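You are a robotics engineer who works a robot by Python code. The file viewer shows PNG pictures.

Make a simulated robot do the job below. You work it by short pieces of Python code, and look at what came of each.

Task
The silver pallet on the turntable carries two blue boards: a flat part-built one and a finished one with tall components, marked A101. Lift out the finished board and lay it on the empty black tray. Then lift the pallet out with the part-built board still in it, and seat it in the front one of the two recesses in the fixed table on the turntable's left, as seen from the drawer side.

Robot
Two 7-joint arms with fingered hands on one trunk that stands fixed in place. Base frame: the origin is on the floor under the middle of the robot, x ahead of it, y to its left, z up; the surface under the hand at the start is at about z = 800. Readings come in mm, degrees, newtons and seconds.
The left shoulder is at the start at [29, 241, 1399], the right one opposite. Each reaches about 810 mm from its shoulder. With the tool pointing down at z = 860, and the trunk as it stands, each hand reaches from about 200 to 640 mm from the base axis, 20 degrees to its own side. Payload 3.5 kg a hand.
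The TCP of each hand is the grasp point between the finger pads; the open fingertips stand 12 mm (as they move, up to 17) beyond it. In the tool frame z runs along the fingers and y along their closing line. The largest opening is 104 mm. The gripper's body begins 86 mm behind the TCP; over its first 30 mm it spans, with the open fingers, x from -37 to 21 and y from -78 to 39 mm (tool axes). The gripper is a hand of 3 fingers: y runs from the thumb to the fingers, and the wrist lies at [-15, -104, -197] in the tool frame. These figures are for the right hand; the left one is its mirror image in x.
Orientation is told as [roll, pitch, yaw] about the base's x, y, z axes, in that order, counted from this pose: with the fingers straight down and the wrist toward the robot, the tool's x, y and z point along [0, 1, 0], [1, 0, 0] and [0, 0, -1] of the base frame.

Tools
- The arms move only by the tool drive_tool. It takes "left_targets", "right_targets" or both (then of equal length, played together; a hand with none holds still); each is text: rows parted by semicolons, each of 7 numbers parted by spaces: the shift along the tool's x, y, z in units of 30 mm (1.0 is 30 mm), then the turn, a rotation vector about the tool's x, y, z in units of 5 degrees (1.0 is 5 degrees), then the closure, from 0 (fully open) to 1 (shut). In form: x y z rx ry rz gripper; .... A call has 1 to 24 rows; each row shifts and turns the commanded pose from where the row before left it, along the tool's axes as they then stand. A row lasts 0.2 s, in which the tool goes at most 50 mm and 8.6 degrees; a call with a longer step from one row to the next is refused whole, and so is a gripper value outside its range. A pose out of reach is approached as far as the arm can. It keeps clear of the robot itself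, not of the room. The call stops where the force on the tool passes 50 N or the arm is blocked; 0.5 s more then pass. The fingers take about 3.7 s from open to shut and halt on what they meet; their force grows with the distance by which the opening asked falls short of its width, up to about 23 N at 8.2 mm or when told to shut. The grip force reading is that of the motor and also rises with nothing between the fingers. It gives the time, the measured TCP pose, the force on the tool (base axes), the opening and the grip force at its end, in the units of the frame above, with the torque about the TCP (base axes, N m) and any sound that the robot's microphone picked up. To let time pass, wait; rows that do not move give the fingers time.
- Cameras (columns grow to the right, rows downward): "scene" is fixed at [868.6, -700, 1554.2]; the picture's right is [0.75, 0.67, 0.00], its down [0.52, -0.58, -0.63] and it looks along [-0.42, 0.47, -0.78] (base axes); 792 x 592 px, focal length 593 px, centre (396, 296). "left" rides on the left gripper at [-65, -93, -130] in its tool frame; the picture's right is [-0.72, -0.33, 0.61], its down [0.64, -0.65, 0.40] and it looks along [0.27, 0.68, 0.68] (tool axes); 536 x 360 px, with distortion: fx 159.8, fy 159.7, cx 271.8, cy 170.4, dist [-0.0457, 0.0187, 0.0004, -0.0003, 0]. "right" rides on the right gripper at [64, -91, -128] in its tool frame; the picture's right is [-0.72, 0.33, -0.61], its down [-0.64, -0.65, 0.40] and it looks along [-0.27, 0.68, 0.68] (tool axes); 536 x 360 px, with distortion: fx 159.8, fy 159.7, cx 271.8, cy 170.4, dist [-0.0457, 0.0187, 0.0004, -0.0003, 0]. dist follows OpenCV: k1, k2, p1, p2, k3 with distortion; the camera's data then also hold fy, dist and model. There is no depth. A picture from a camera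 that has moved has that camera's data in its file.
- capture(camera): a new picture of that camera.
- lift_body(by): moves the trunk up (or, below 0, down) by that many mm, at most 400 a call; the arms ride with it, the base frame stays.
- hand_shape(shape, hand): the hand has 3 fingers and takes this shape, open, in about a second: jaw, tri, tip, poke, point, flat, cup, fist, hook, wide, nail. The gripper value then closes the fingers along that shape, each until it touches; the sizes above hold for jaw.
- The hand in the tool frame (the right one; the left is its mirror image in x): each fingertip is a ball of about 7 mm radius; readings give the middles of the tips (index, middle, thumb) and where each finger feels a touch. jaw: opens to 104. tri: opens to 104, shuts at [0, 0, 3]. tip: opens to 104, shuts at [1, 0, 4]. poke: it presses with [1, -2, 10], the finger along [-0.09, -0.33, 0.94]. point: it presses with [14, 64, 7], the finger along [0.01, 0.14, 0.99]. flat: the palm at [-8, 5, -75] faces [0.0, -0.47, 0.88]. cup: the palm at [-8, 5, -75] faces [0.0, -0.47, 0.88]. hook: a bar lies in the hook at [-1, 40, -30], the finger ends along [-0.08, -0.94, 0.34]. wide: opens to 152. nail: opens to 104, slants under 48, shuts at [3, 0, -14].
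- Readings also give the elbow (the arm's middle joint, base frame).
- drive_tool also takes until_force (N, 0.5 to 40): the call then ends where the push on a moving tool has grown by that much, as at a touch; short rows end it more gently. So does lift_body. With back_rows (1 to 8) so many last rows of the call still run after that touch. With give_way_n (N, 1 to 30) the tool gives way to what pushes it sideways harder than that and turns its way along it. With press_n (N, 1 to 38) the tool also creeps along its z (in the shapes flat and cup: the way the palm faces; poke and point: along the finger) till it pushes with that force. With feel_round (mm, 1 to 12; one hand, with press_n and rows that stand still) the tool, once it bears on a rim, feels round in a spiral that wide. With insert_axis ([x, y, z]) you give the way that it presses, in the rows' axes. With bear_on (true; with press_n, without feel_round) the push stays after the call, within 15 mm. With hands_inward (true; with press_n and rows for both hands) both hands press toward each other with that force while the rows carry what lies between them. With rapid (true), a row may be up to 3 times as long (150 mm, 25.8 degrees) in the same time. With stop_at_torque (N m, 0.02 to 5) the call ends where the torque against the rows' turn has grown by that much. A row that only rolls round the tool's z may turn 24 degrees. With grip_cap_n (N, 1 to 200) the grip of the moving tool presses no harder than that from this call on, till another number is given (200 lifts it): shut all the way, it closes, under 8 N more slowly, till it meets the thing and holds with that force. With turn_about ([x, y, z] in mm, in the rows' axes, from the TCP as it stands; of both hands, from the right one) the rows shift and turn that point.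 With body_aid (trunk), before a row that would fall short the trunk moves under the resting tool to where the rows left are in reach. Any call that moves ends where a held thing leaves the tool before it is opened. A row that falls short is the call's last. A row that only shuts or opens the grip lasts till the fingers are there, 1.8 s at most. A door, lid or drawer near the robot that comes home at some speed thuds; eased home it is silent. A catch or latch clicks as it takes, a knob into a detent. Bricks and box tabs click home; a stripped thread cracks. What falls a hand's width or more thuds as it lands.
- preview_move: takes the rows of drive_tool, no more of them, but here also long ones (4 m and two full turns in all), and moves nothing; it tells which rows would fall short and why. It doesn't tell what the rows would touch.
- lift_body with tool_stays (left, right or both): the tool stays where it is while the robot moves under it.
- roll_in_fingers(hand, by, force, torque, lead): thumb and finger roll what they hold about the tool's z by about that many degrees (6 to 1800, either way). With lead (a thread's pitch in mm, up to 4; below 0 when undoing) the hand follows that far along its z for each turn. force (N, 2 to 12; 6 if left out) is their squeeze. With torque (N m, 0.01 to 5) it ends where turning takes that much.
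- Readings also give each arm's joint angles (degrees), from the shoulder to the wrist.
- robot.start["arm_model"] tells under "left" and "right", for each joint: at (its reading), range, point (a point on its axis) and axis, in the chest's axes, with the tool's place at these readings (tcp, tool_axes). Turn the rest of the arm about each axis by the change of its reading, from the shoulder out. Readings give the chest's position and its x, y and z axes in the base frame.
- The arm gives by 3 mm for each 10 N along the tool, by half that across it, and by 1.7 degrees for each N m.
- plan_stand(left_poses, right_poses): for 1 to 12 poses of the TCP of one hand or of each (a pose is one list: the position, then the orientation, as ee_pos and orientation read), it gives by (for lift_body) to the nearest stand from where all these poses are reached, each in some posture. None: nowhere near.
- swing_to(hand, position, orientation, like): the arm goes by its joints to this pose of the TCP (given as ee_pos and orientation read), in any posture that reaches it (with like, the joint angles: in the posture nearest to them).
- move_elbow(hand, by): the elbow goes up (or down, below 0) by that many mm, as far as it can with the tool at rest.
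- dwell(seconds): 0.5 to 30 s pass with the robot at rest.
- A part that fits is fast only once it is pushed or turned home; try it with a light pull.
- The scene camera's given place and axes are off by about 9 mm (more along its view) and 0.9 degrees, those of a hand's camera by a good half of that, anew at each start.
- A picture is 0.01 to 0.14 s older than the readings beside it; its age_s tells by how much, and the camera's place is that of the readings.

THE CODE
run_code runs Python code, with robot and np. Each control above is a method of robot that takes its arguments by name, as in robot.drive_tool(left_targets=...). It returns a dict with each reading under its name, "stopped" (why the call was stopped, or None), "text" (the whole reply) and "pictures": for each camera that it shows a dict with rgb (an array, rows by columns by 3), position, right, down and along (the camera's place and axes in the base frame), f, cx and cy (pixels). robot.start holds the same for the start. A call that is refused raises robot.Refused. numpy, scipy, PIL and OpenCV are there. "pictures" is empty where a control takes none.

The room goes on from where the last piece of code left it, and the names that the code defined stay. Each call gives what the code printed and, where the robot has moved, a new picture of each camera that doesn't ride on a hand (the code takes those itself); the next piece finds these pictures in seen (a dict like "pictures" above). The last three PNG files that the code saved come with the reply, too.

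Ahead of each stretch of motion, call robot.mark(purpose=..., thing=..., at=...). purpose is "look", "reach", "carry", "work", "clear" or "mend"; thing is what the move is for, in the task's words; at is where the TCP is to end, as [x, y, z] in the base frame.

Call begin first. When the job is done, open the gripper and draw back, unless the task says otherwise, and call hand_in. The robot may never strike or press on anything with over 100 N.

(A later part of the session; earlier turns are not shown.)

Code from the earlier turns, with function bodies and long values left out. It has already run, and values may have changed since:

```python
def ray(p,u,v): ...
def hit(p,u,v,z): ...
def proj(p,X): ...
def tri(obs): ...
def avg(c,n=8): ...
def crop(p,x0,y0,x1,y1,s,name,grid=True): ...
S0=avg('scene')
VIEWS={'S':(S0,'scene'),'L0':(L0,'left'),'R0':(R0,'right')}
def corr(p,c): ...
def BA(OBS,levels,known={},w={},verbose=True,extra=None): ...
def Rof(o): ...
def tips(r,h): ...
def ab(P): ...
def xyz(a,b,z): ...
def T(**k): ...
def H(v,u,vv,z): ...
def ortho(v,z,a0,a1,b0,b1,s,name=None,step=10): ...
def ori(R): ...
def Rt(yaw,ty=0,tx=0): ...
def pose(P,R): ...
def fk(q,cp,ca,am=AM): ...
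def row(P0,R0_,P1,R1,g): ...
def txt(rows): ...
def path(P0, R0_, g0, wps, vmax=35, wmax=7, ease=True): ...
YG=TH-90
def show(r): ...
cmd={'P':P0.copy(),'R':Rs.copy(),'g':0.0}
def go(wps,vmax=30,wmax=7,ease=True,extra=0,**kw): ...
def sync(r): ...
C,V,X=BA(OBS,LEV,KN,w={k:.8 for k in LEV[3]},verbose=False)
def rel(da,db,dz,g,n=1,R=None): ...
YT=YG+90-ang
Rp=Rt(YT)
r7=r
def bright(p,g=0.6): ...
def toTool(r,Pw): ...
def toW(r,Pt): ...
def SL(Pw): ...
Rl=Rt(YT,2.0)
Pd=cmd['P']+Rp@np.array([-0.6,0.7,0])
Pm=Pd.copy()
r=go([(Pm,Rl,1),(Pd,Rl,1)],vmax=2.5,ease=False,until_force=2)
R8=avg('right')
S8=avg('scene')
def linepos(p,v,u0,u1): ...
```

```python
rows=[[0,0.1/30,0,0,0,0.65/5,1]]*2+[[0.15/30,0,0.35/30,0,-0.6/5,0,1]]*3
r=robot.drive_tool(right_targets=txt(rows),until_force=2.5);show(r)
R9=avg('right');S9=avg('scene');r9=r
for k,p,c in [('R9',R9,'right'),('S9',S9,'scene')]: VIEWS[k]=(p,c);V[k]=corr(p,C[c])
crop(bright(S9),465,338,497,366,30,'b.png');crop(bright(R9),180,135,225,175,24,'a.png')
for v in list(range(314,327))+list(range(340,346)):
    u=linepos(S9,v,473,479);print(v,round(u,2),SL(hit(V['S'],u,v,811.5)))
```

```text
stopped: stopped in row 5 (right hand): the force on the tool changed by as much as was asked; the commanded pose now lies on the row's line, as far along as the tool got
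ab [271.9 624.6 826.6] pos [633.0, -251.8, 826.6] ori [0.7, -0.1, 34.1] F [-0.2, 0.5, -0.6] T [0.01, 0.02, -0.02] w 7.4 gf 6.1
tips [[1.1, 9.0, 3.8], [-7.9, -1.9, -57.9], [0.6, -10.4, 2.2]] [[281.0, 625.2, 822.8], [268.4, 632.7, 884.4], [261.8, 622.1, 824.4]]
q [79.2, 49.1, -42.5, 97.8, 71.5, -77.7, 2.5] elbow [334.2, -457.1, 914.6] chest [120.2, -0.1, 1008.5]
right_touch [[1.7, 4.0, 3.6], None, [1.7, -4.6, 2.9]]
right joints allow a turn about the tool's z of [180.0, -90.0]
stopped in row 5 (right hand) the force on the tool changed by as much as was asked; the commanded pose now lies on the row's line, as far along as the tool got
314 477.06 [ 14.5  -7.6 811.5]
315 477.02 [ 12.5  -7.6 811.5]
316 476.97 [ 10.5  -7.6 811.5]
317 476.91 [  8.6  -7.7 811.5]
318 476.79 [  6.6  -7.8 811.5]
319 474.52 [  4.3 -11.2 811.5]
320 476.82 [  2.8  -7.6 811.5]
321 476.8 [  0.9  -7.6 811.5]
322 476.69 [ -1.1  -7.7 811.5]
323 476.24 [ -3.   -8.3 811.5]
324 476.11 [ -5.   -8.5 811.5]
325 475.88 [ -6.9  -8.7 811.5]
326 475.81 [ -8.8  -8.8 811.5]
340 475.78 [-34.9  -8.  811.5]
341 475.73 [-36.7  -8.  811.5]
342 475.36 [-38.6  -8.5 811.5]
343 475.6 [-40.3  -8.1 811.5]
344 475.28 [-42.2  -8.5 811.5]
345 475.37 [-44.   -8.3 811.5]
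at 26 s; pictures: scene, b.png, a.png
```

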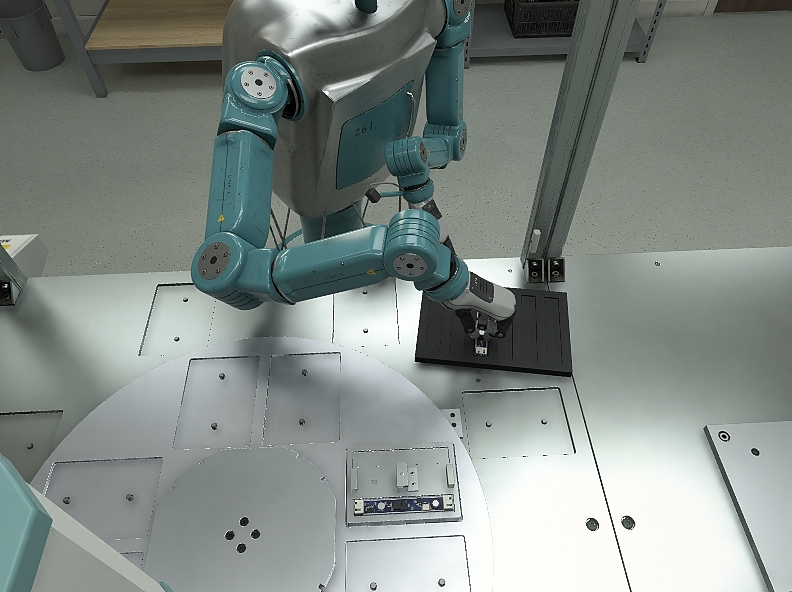

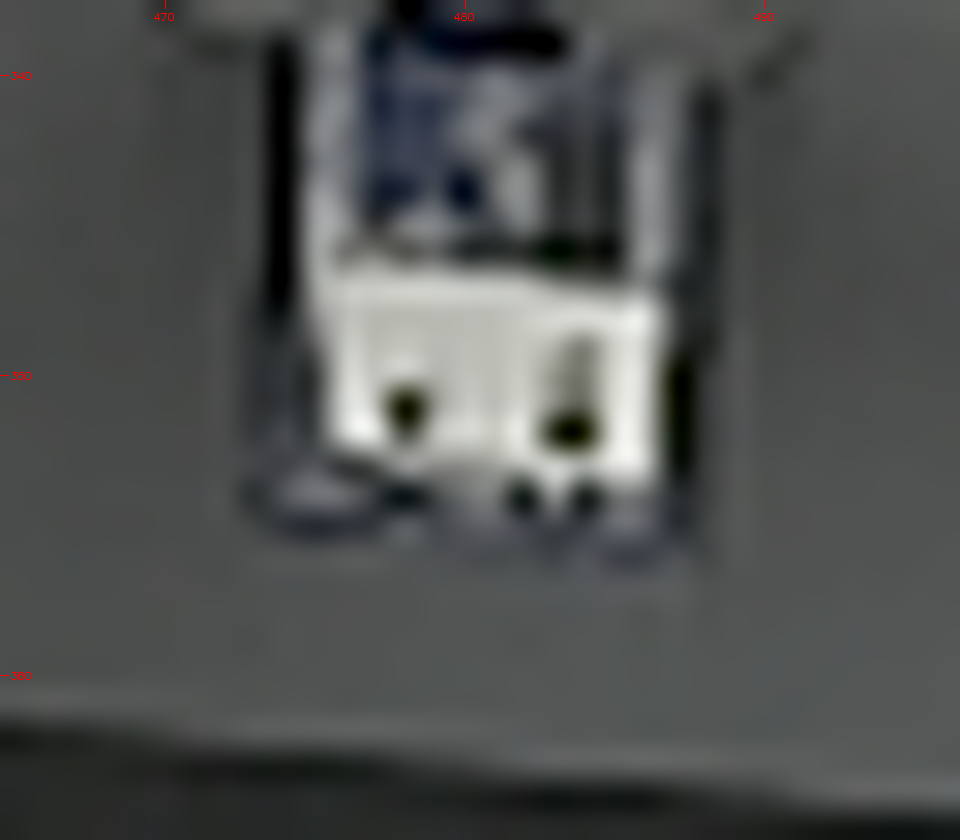

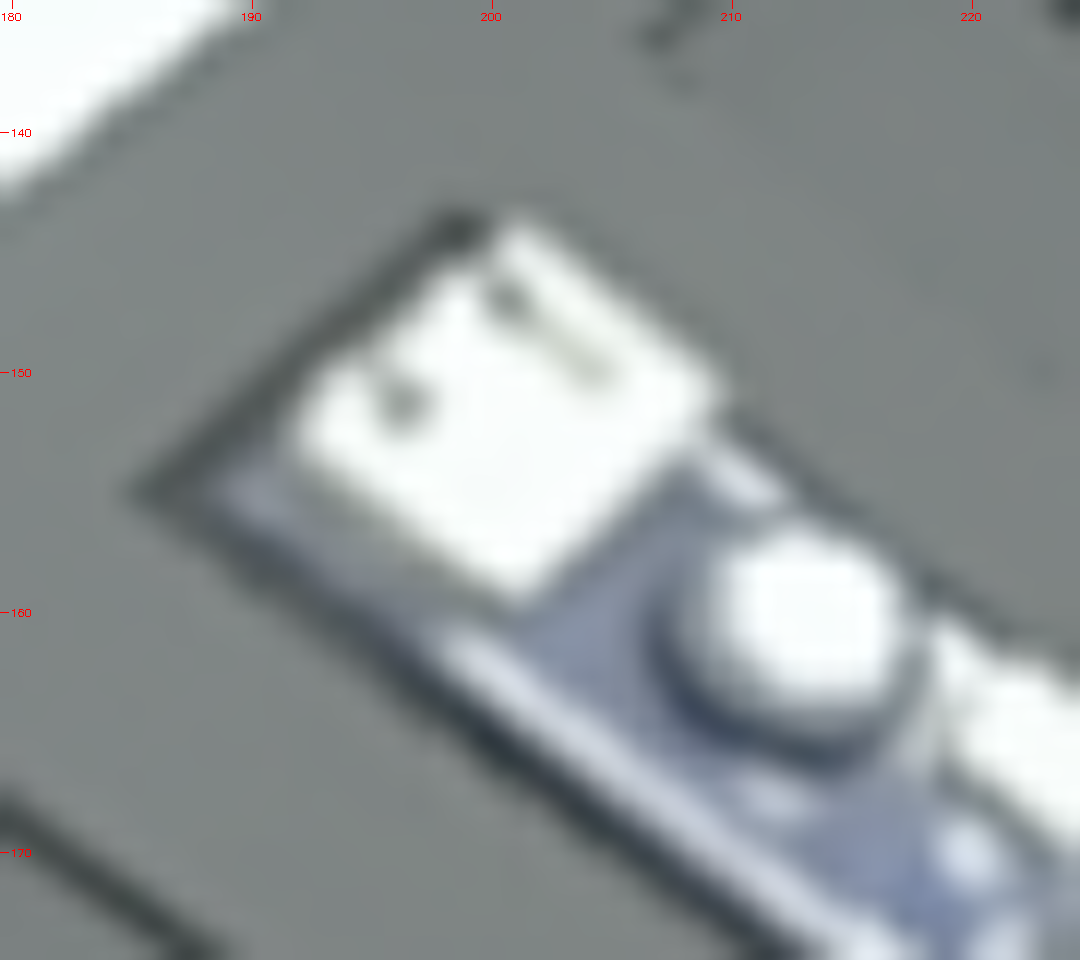

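```python
for z in (814,816,818):
    print(z,'far',SL(hit(V['R9'],196.2,151.2,z)),SL(hit(V['R9'],200.6,147,z)),'near',SL(hit(V['S'],478.1,351,z)),SL(hit(V['S'],483.5,351.7,z)))
print('slot',[SL(hit(V['R9'],*p,812.5)).tolist() for p in [(184.8,155),(198.8,142.8)]])
print(T(S=(475.6,290),R9=(184.8,155)),T(S=(489.7,291.3),R9=(198.8,142.8)),T(S=(463.5,353.7),R8=(271.7,233)))
crop(bright(R9),170,120,300,250,8,'a.png')
```

```text
814 far [ 58.2  -1.8 814. ] [ 58.2   5.8 814. ] near [-55.9  -4.1 814. ] [-56.3   3.9 814. ]
816 far [ 57.8  -3.1 816. ] [ 57.9   4.4 816. ] near [-57.3  -4.3 816. ] [-57.6   3.7 816. ]
818 far [ 57.5  -4.4 818. ] [ 57.6   3.  818. ] near [-58.6  -4.4 818. ] [-59.    3.5 818. ]
slot [[63.2, -12.5, 812.5], [62.9, 9.8, 812.5]]
(array([276.9, 528.8, 810.4]), [[0.0, -0.0], [-0.0, 0.1]]) (array([299.3, 532.6, 810.3]), [[0.0, -0.0], [-0.0, 0.0]]) (array([243.4, 650.3, 812.2]), [[0.2, -0.1], [-0.1, 0.3]])
at 26 s; pictures: a.png
```

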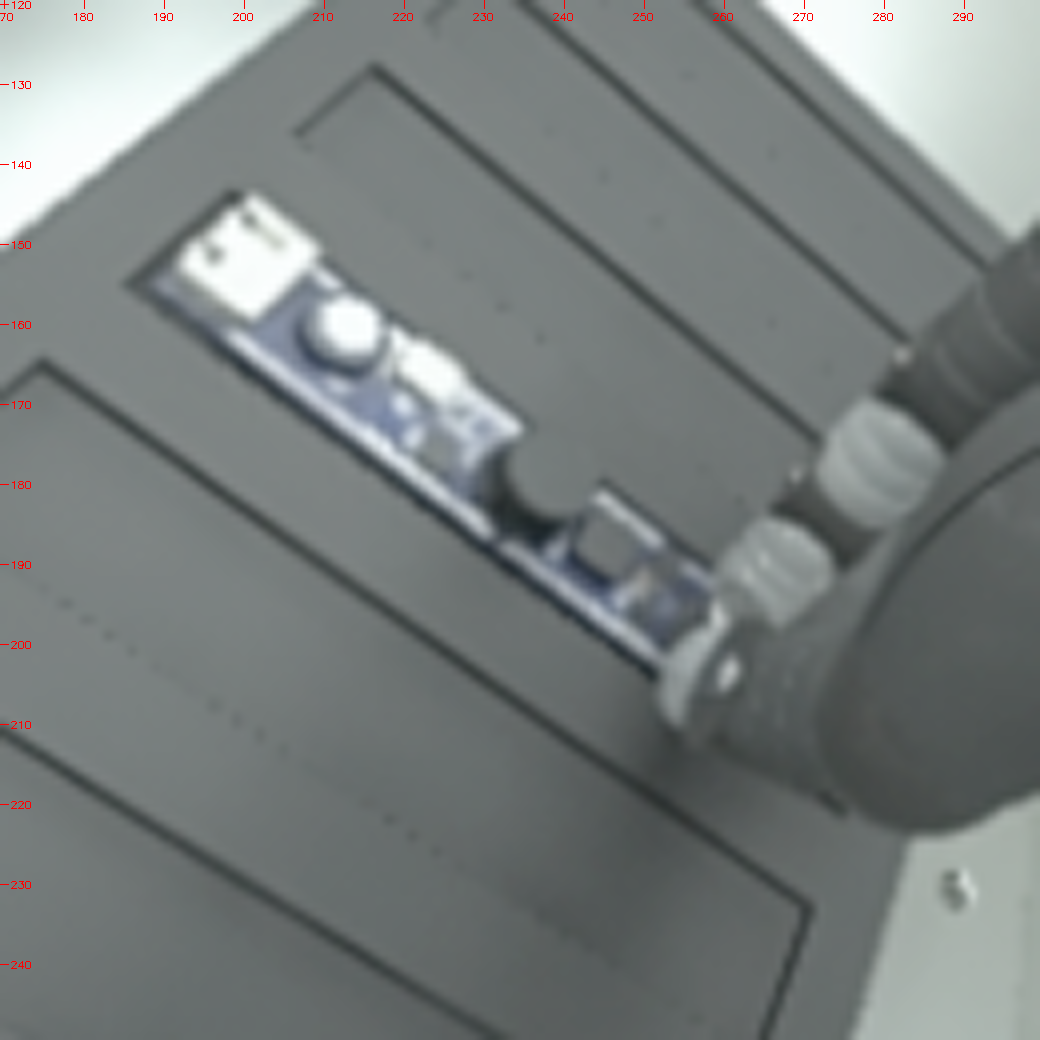

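```python
sync(r9)
robot.mark(purpose='clear',thing='finished board A101',at=[float(x) for x in cmd['P']+[0,0,32]])
rows=rel(0,0,0,0.82)+rel(0,0,4,0.8)+rel(0,0,8,0.75)+rel(0,0,10,0.7)+rel(0,0,10,0.65)
P1=cmd['P']+[0,0,32]
wp=[(xyz(215,715,892),Rt(YG+42),0.52),(xyz(146,835,890),Rt(YG+2),0.52),(xyz(140.7,844.8,874),Rt(YG),0.52)]
rows2=path(P1,cmd['R'],0.65,wp,vmax=25,wmax=7.5)
print(len(rows2),robot.preview_move(right_targets=txt(rows+rows2))['text'])
r=robot.drive_tool(right_targets=txt(rows));show(r);sync(r);cmd['g']=0.65
R10=avg('right');S10=avg('scene');r10=r
crop(bright(R10),150,120,300,260,8,'a.png');crop(bright(S10),440,270,540,385,9,'b.png')
```

```text
13 every row is in reach
right fingertips at the last pose, as now bent (base frame): [[702.0, -506.0, 869.0], [688.0, -504.0, 931.0], [688.0, -492.0, 871.0]]
stopped: None
ab [272.4 623.6 859.7] pos [632.6, -250.8, 859.7] ori [0.7, -0.2, 34.2] F [0.3, -0.1, 0.3] T [0.01, 0.01, 0.02] w 37.2 gf 0.0
tips [[-0.3, 25.0, 3.9], [-9.1, -4.2, -46.6], [0.2, -25.2, 2.1]] [[296.9, 628.5, 855.9], [266.3, 632.3, 906.2], [247.6, 618.8, 857.5]]
q [83.5, 48.1, -41.6, 96.8, 73.1, -81.9, 3.1] elbow [347.5, -451.8, 925.7] chest [120.2, -0.1, 1008.5]
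right joints allow a turn about the tool's z of [170.0, -90.0]
at 29 s; pictures: scene, a.png, b.png
```

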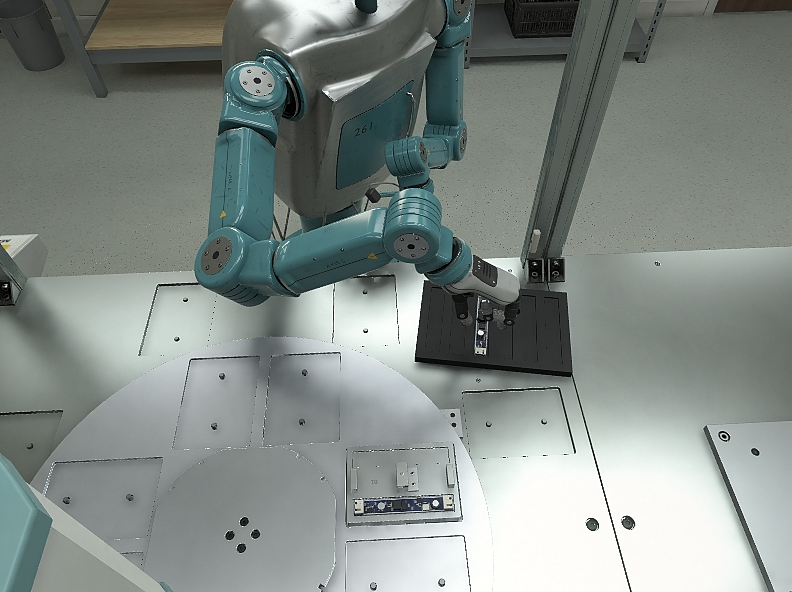

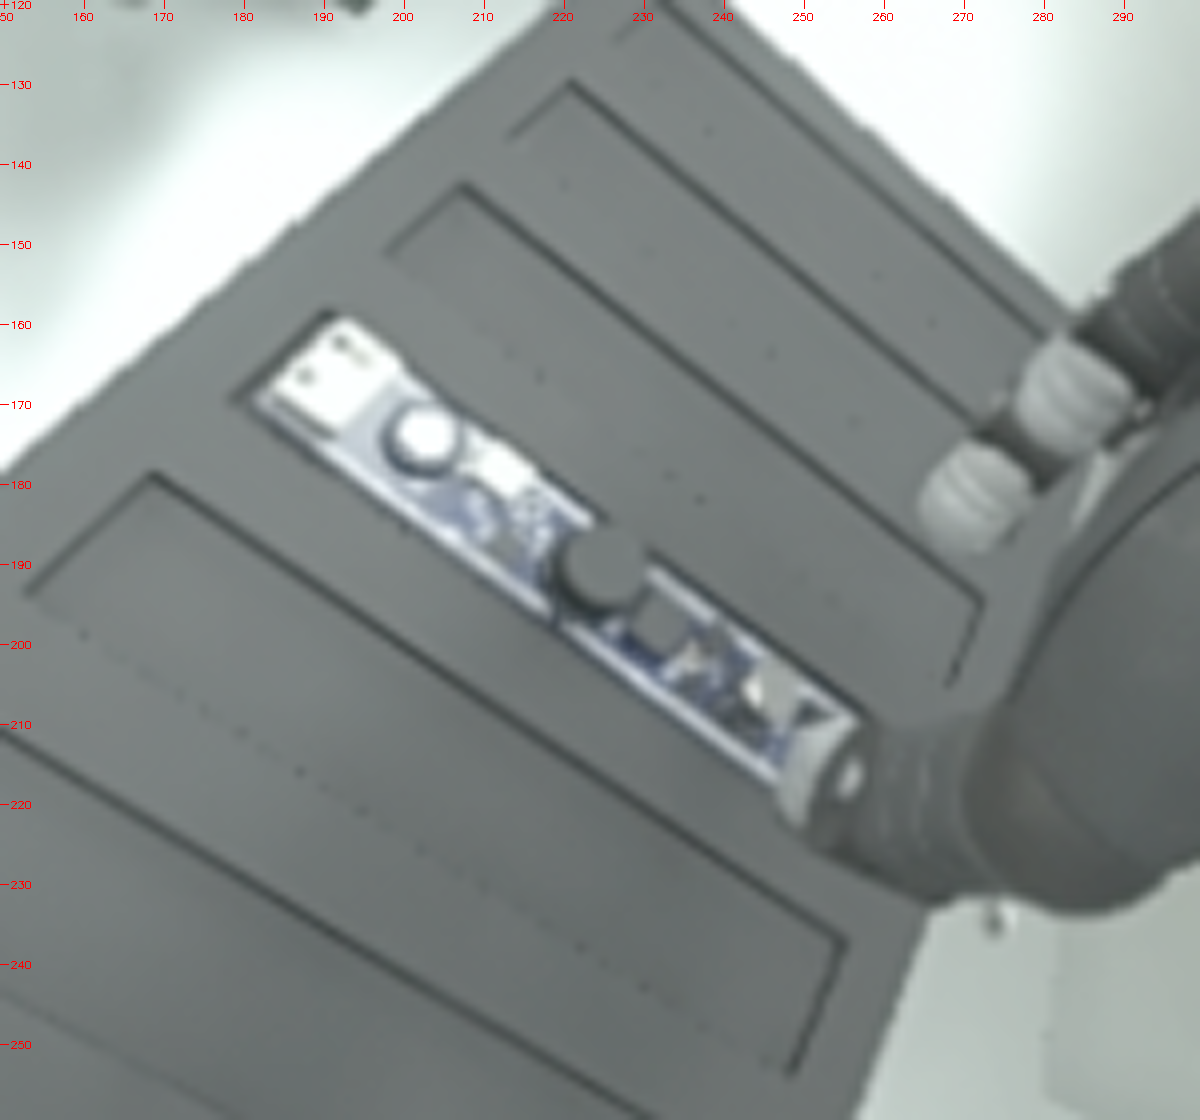

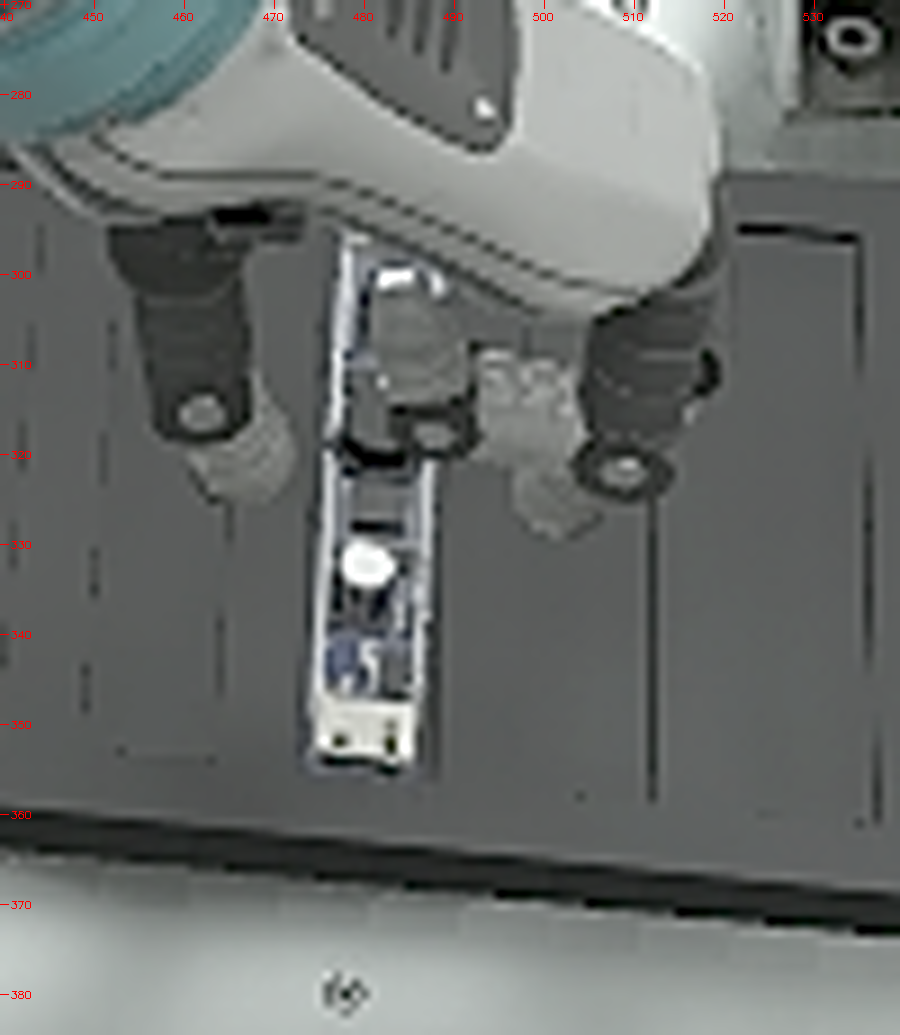

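```python
robot.mark(purpose='reach',thing='silver pallet',at=[float(x) for x in xyz(140.7,844.8,847)])
r=go(wp,vmax=25,wmax=7.5)
R11=avg('right');S11=avg('scene');r11=r
for k,p,c in [('R11',R11,'right'),('S11',S11,'scene')]: VIEWS[k]=(p,c);V[k]=corr(p,C[c])
crop(R11,160,120,320,280,7,'a.png');crop(bright(S11),440,270,540,385,9,'b.png')
print(proj(V['R11'],X['htop']),proj(V['R11'],X['sbh1']),proj(V['R11'],X['sbh2']))
```

```text
stopped: None
ab [140.3 845.7 872.7] pos [695.3, -501.5, 872.7] ori [0.0, 0.3, -44.9] F [-0.2, 0.0, -0.4] T [0.01, 0.02, 0.02] w 49.2 gf 0.0
tips [[-0.4, 32.1, 4.5], [-9.1, -4.2, -46.6], [-0.2, -32.5, 2.2]] [[140.1, 877.8, 868.0], [131.2, 841.8, 919.3], [139.9, 813.2, 870.7]]
q [94.0, 48.3, -45.4, 66.5, 36.8, -90.8, 46.9] elbow [353.1, -455.0, 967.0] chest [120.0, -0.1, 1009.0]
right joints allow a turn about the tool's z of [50.0, -70.0]
[254.42644173 202.19760568] [236.71511747 203.89479183] [241.75580838 195.45487924]
at 32 s; pictures: scene, a.png, b.png
```

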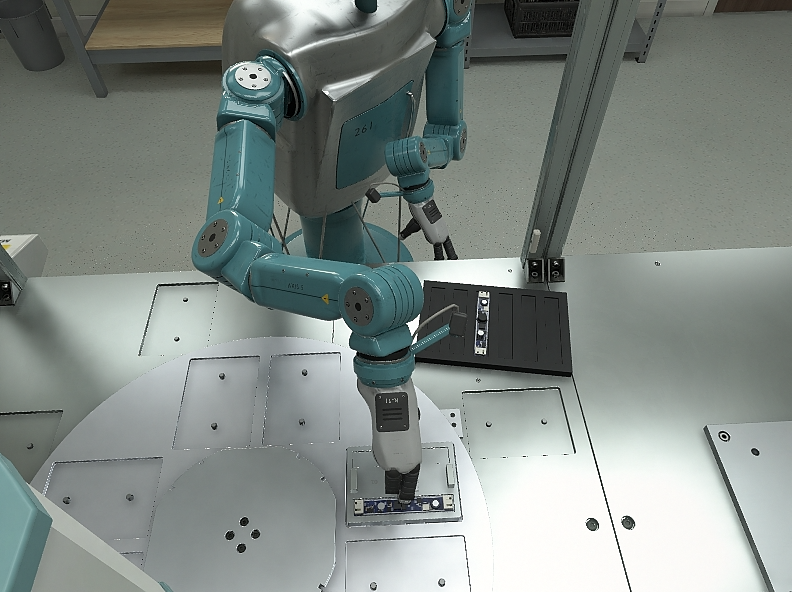

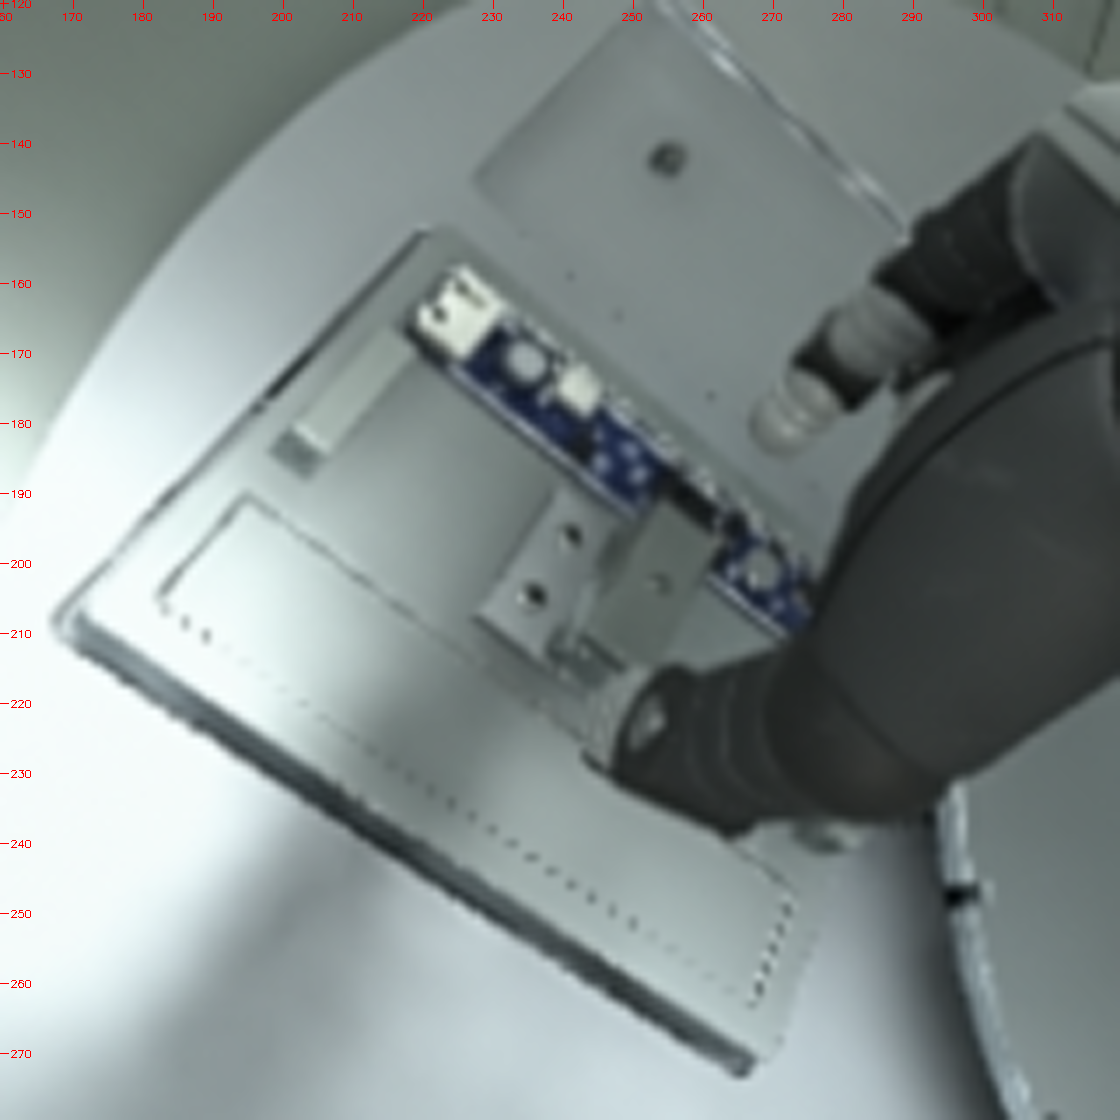

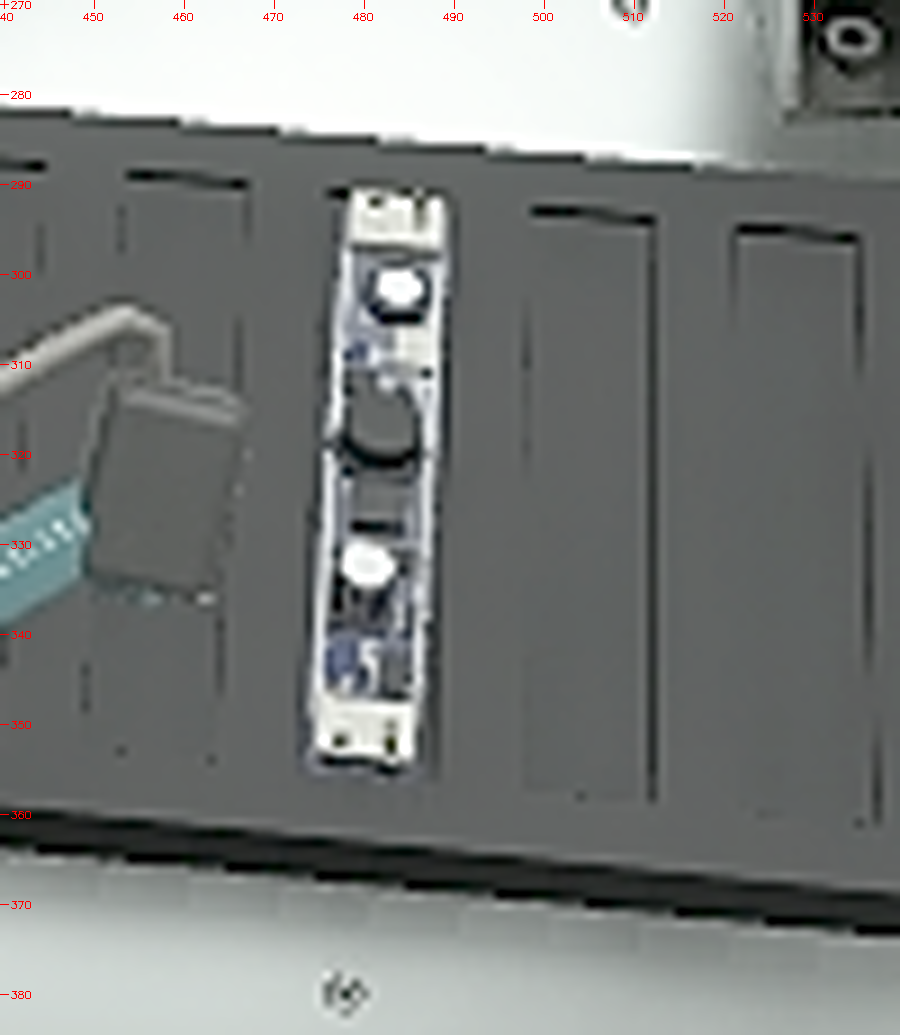

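```python
sync(r11)
r=go([(xyz(141.0,845.0,846.5),Rt(YG),0.52)],vmax=5,ease=False,until_force=3)
tp=[ab(t) for t in tips(r,'right')]
if not r['stopped'] and abs((tp[0][0]+tp[2][0])/2-141.5)<2:
    r=robot.drive_tool(right_targets=txt(rel(0,0,0,1.0,3)),grip_cap_n=200);show(r);sync(r);cmd['g']=1
R12=avg('right');S12=avg('scene');r12=r
for k,p,c in [('R12',R12,'right'),('S12',S12,'scene')]: VIEWS[k]=(p,c);V[k]=corr(p,C[c])
crop(R12,160,120,320,280,7,'a.png');crop(S12,335,420,475,535,8,'b.png')
```

```text
stopped: None
ab [140.8 844.5 845.5] pos [694.8, -500.3, 845.5] ori [-0.3, -0.2, -45.3] F [1.2, 0.0, 0.0] T [-0.02, 0.03, 0.01] w 49.2 gf 0.0
tips [[-0.4, 32.1, 4.5], [-9.1, -4.2, -46.6], [-0.2, -32.5, 2.2]] [[140.3, 876.6, 841.1], [131.9, 840.2, 892.1], [140.6, 812.0, 843.2]]
q [89.9, 49.0, -45.2, 68.6, 35.9, -88.6, 49.6] elbow [347.6, -453.7, 949.7] chest [120.0, -0.1, 1009.0]
right joints allow a turn about the tool's z of [50.0, -70.0]
stopped: None
ab [140.8 844.7 845.4] pos [694.9, -500.4, 845.4] ori [-0.3, -0.2, -45.3] F [0.3, -0.9, -0.4] T [0.01, 0.0, 0.0] w 24.4 gf 23.0
tips [[-0.4, 17.2, 4.0], [-9.1, -4.5, -56.1], [-0.7, -19.9, 1.8]] [[140.3, 861.9, 841.5], [132.0, 840.0, 901.5], [140.1, 824.8, 843.5]]
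q [89.9, 49.0, -45.2, 68.6, 35.9, -88.5, 49.6] elbow [347.6, -453.7, 949.7] chest [120.0, -0.2, 1009.0]
left_mean force [0.07, -0.04, -0.09]
right_mean force [0.29, -0.26, 0.11]
right_touch [[-0.2, 13.5, 3.4], None, [0.1, -17.3, 2.0]]
right joints allow a turn about the tool's z of [50.0, -70.0]
at 36 s; pictures: scene, a.png, b.png
```

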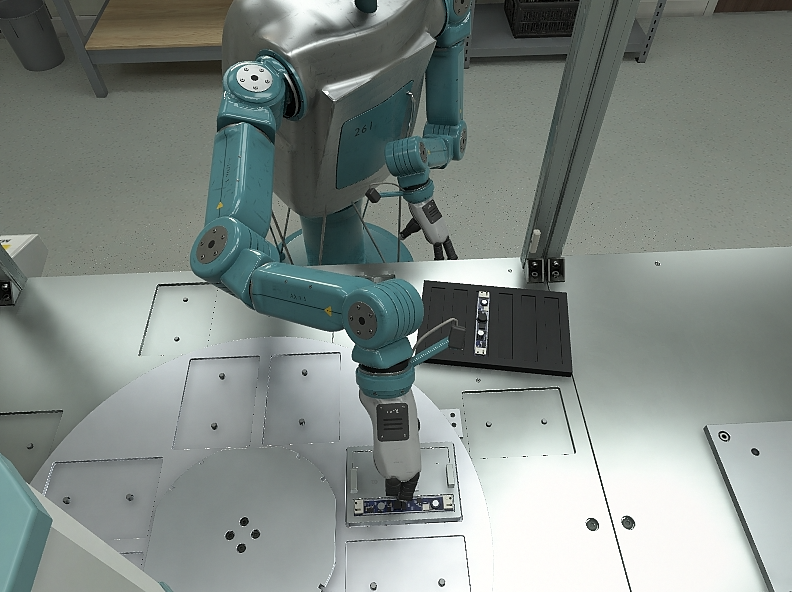

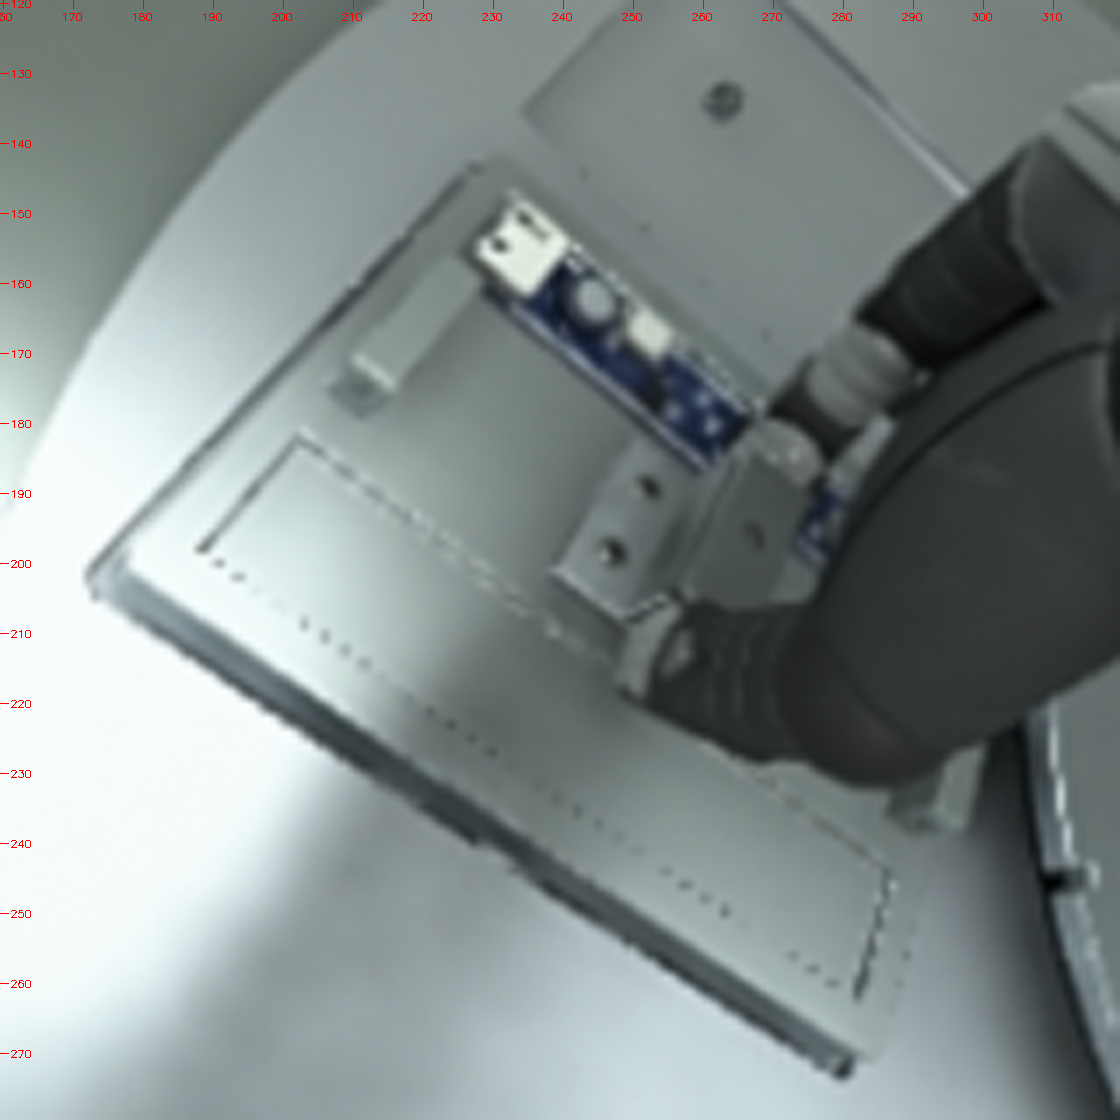

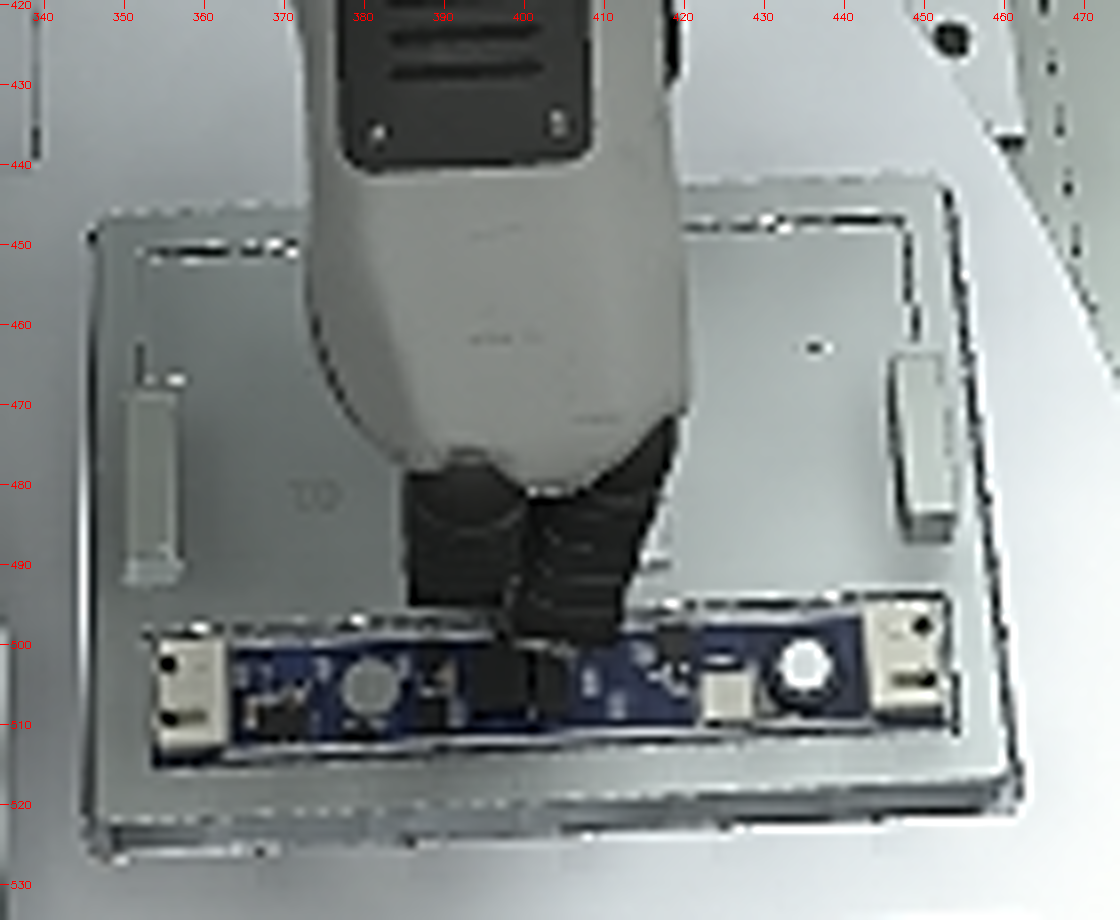

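```python
robot.mark(purpose='carry',thing='silver pallet with the part-built board',at=[float(x) for x in xyz(305.5,757,821)])
r=go([(cmd['P']+[0,0,30],cmd['R'],1)],vmax=5,until_force=15);
R13=avg('right');S13=avg('scene');r13=r
for k,p,c in [('R13',R13,'right'),('S13',S13,'scene')]: VIEWS[k]=(p,c);V[k]=corr(p,C[c])
crop(R13,160,120,320,280,7,'a.png');crop(S13,335,420,475,535,8,'b.png')
```

```text
stopped: None
ab [141.7 845.7 875.3] pos [696.3, -500.5, 875.3] ori [-0.2, -0.2, -45.4] F [0.0, -0.5, -4.5] T [-0.03, -0.01, -0.02] w 23.4 gf 23.0
tips [[-0.4, 17.2, 4.0], [-9.0, -3.4, -57.7], [-0.7, -19.9, 1.8]] [[141.2, 862.9, 871.4], [132.9, 842.1, 933.0], [141.0, 825.8, 873.4]]
q [93.8, 48.0, -44.7, 67.2, 35.7, -91.6, 47.4] elbow [353.6, -452.8, 964.5] chest [120.3, -0.3, 1009.0]
right_touch [[0.6, 14.0, 4.1], None, [0.4, -17.1, 2.2]]
right joints allow a turn about the tool's z of [50.0, -70.0]
at 38 s; pictures: scene, a.png, b.png
```

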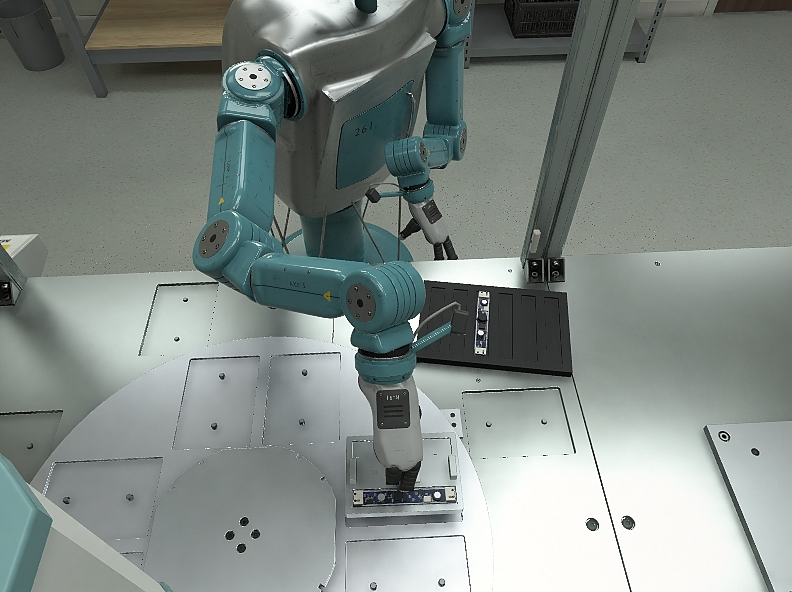

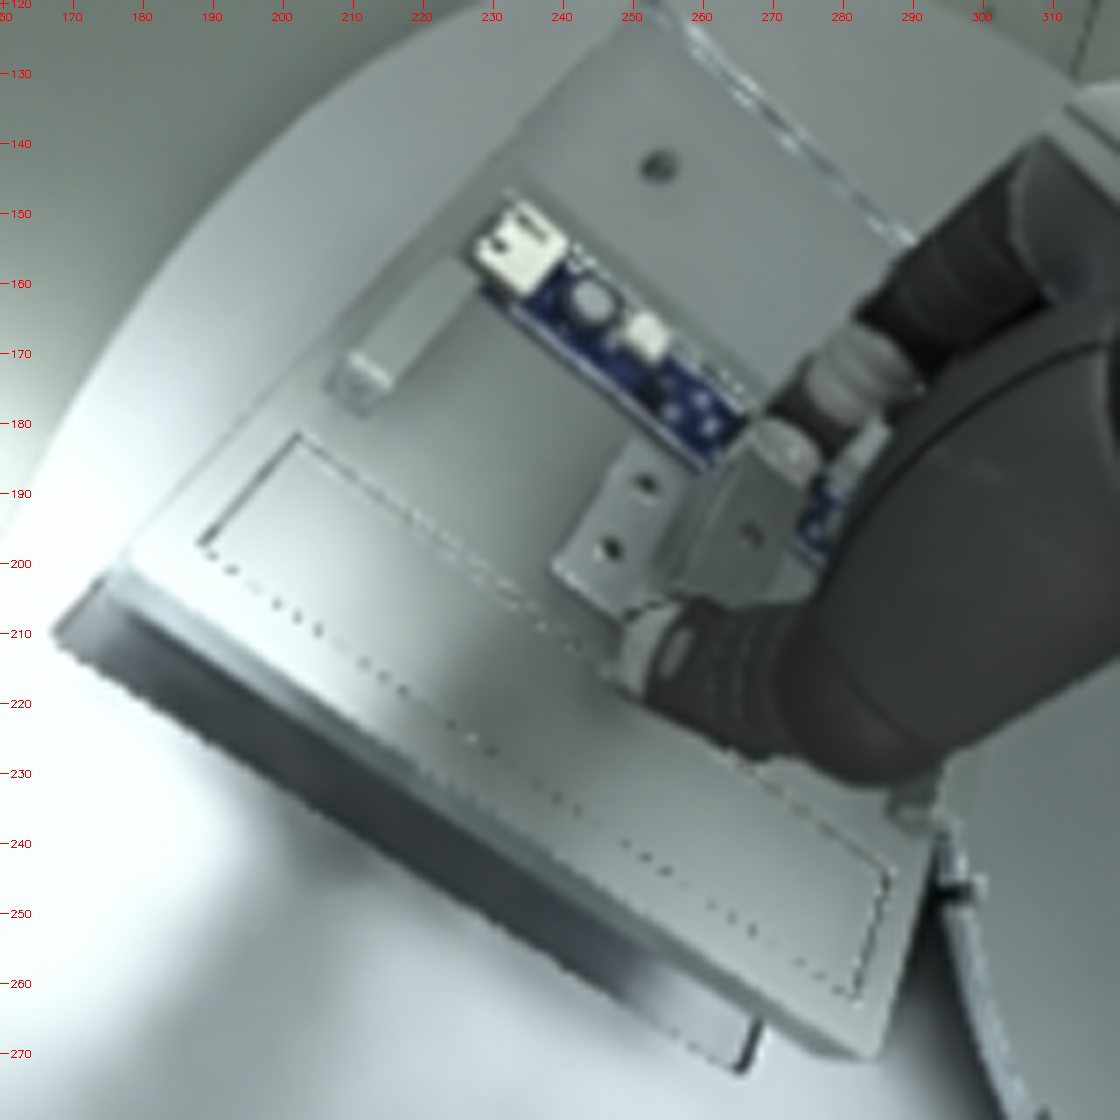

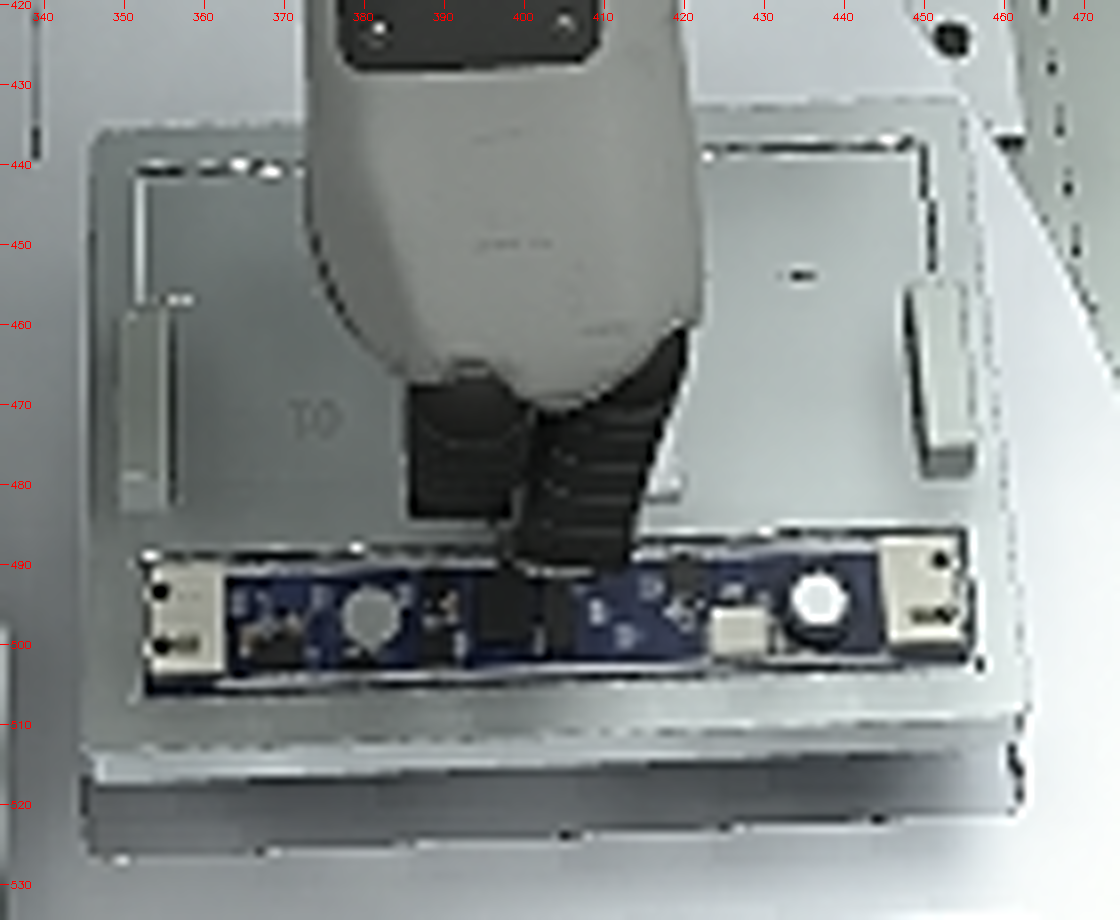

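```python
def rect(Q):
    Q=np.array(Q);c=Q.mean(0);u=(Q[1]-Q[0]+Q[2]-Q[3])/2;v=(Q[3]-Q[0]+Q[2]-Q[1])/2
    return c.round(2),np.linalg.norm(u).round(1),np.linalg.norm(v).round(1),np.degrees(np.arctan2(u[1],u[0])).round(2),np.degrees(np.arctan2(-v[0],v[1])).round(2)
print('pallet',rect([H('S',*p,858.4) for p in [(346,436),(454.5,431.3),(463.5,507.5),(345,513)]]))
print('holes now',[H('S',*p,862.9) for p in [(354.4,493.3),(354.5,500.1),(452.1,489.3),(452.8,496)]])
print('holes before',[H('S',*p,833) for p in [(355.3,502.4),(355.5,509.3),(449.7,497.7),(450.5,504.4)]])
print('recess',rect([H('S',*p,798.3) for p in [(462,391.3),(559,386.3),(575.3,453.3),(470.7,458.5)]]))
ortho('S',798.3,220,390,690,825,7,'a.png');ortho('S13',858.4,60,230,780,915,7,'b.png');ortho('R13',798.3,220,390,690,825,7,'c.png');
```

```text
pallet (array([142.12, 843.68, 858.4 ]), np.float64(138.6), np.float64(96.7), np.float64(0.1), np.float64(-0.03))
holes now [array([ 83.9, 870.8, 862.9]), array([ 84.1, 878.9, 862.9]), array([200. , 871.6, 862.9]), array([200. , 879.6, 862.9])]
holes before [array([ 83.1, 871.2, 833. ]), array([ 83.3, 879.6, 833. ]), array([199., 871., 833.]), array([199.2, 879.2, 833. ])]
recess (array([306.52, 756.18, 798.3 ]), np.float64(141.6), np.float64(102.4), np.float64(-0.34), np.float64(-0.03))
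at 38 s; pictures: a.png, b.png, c.png
```

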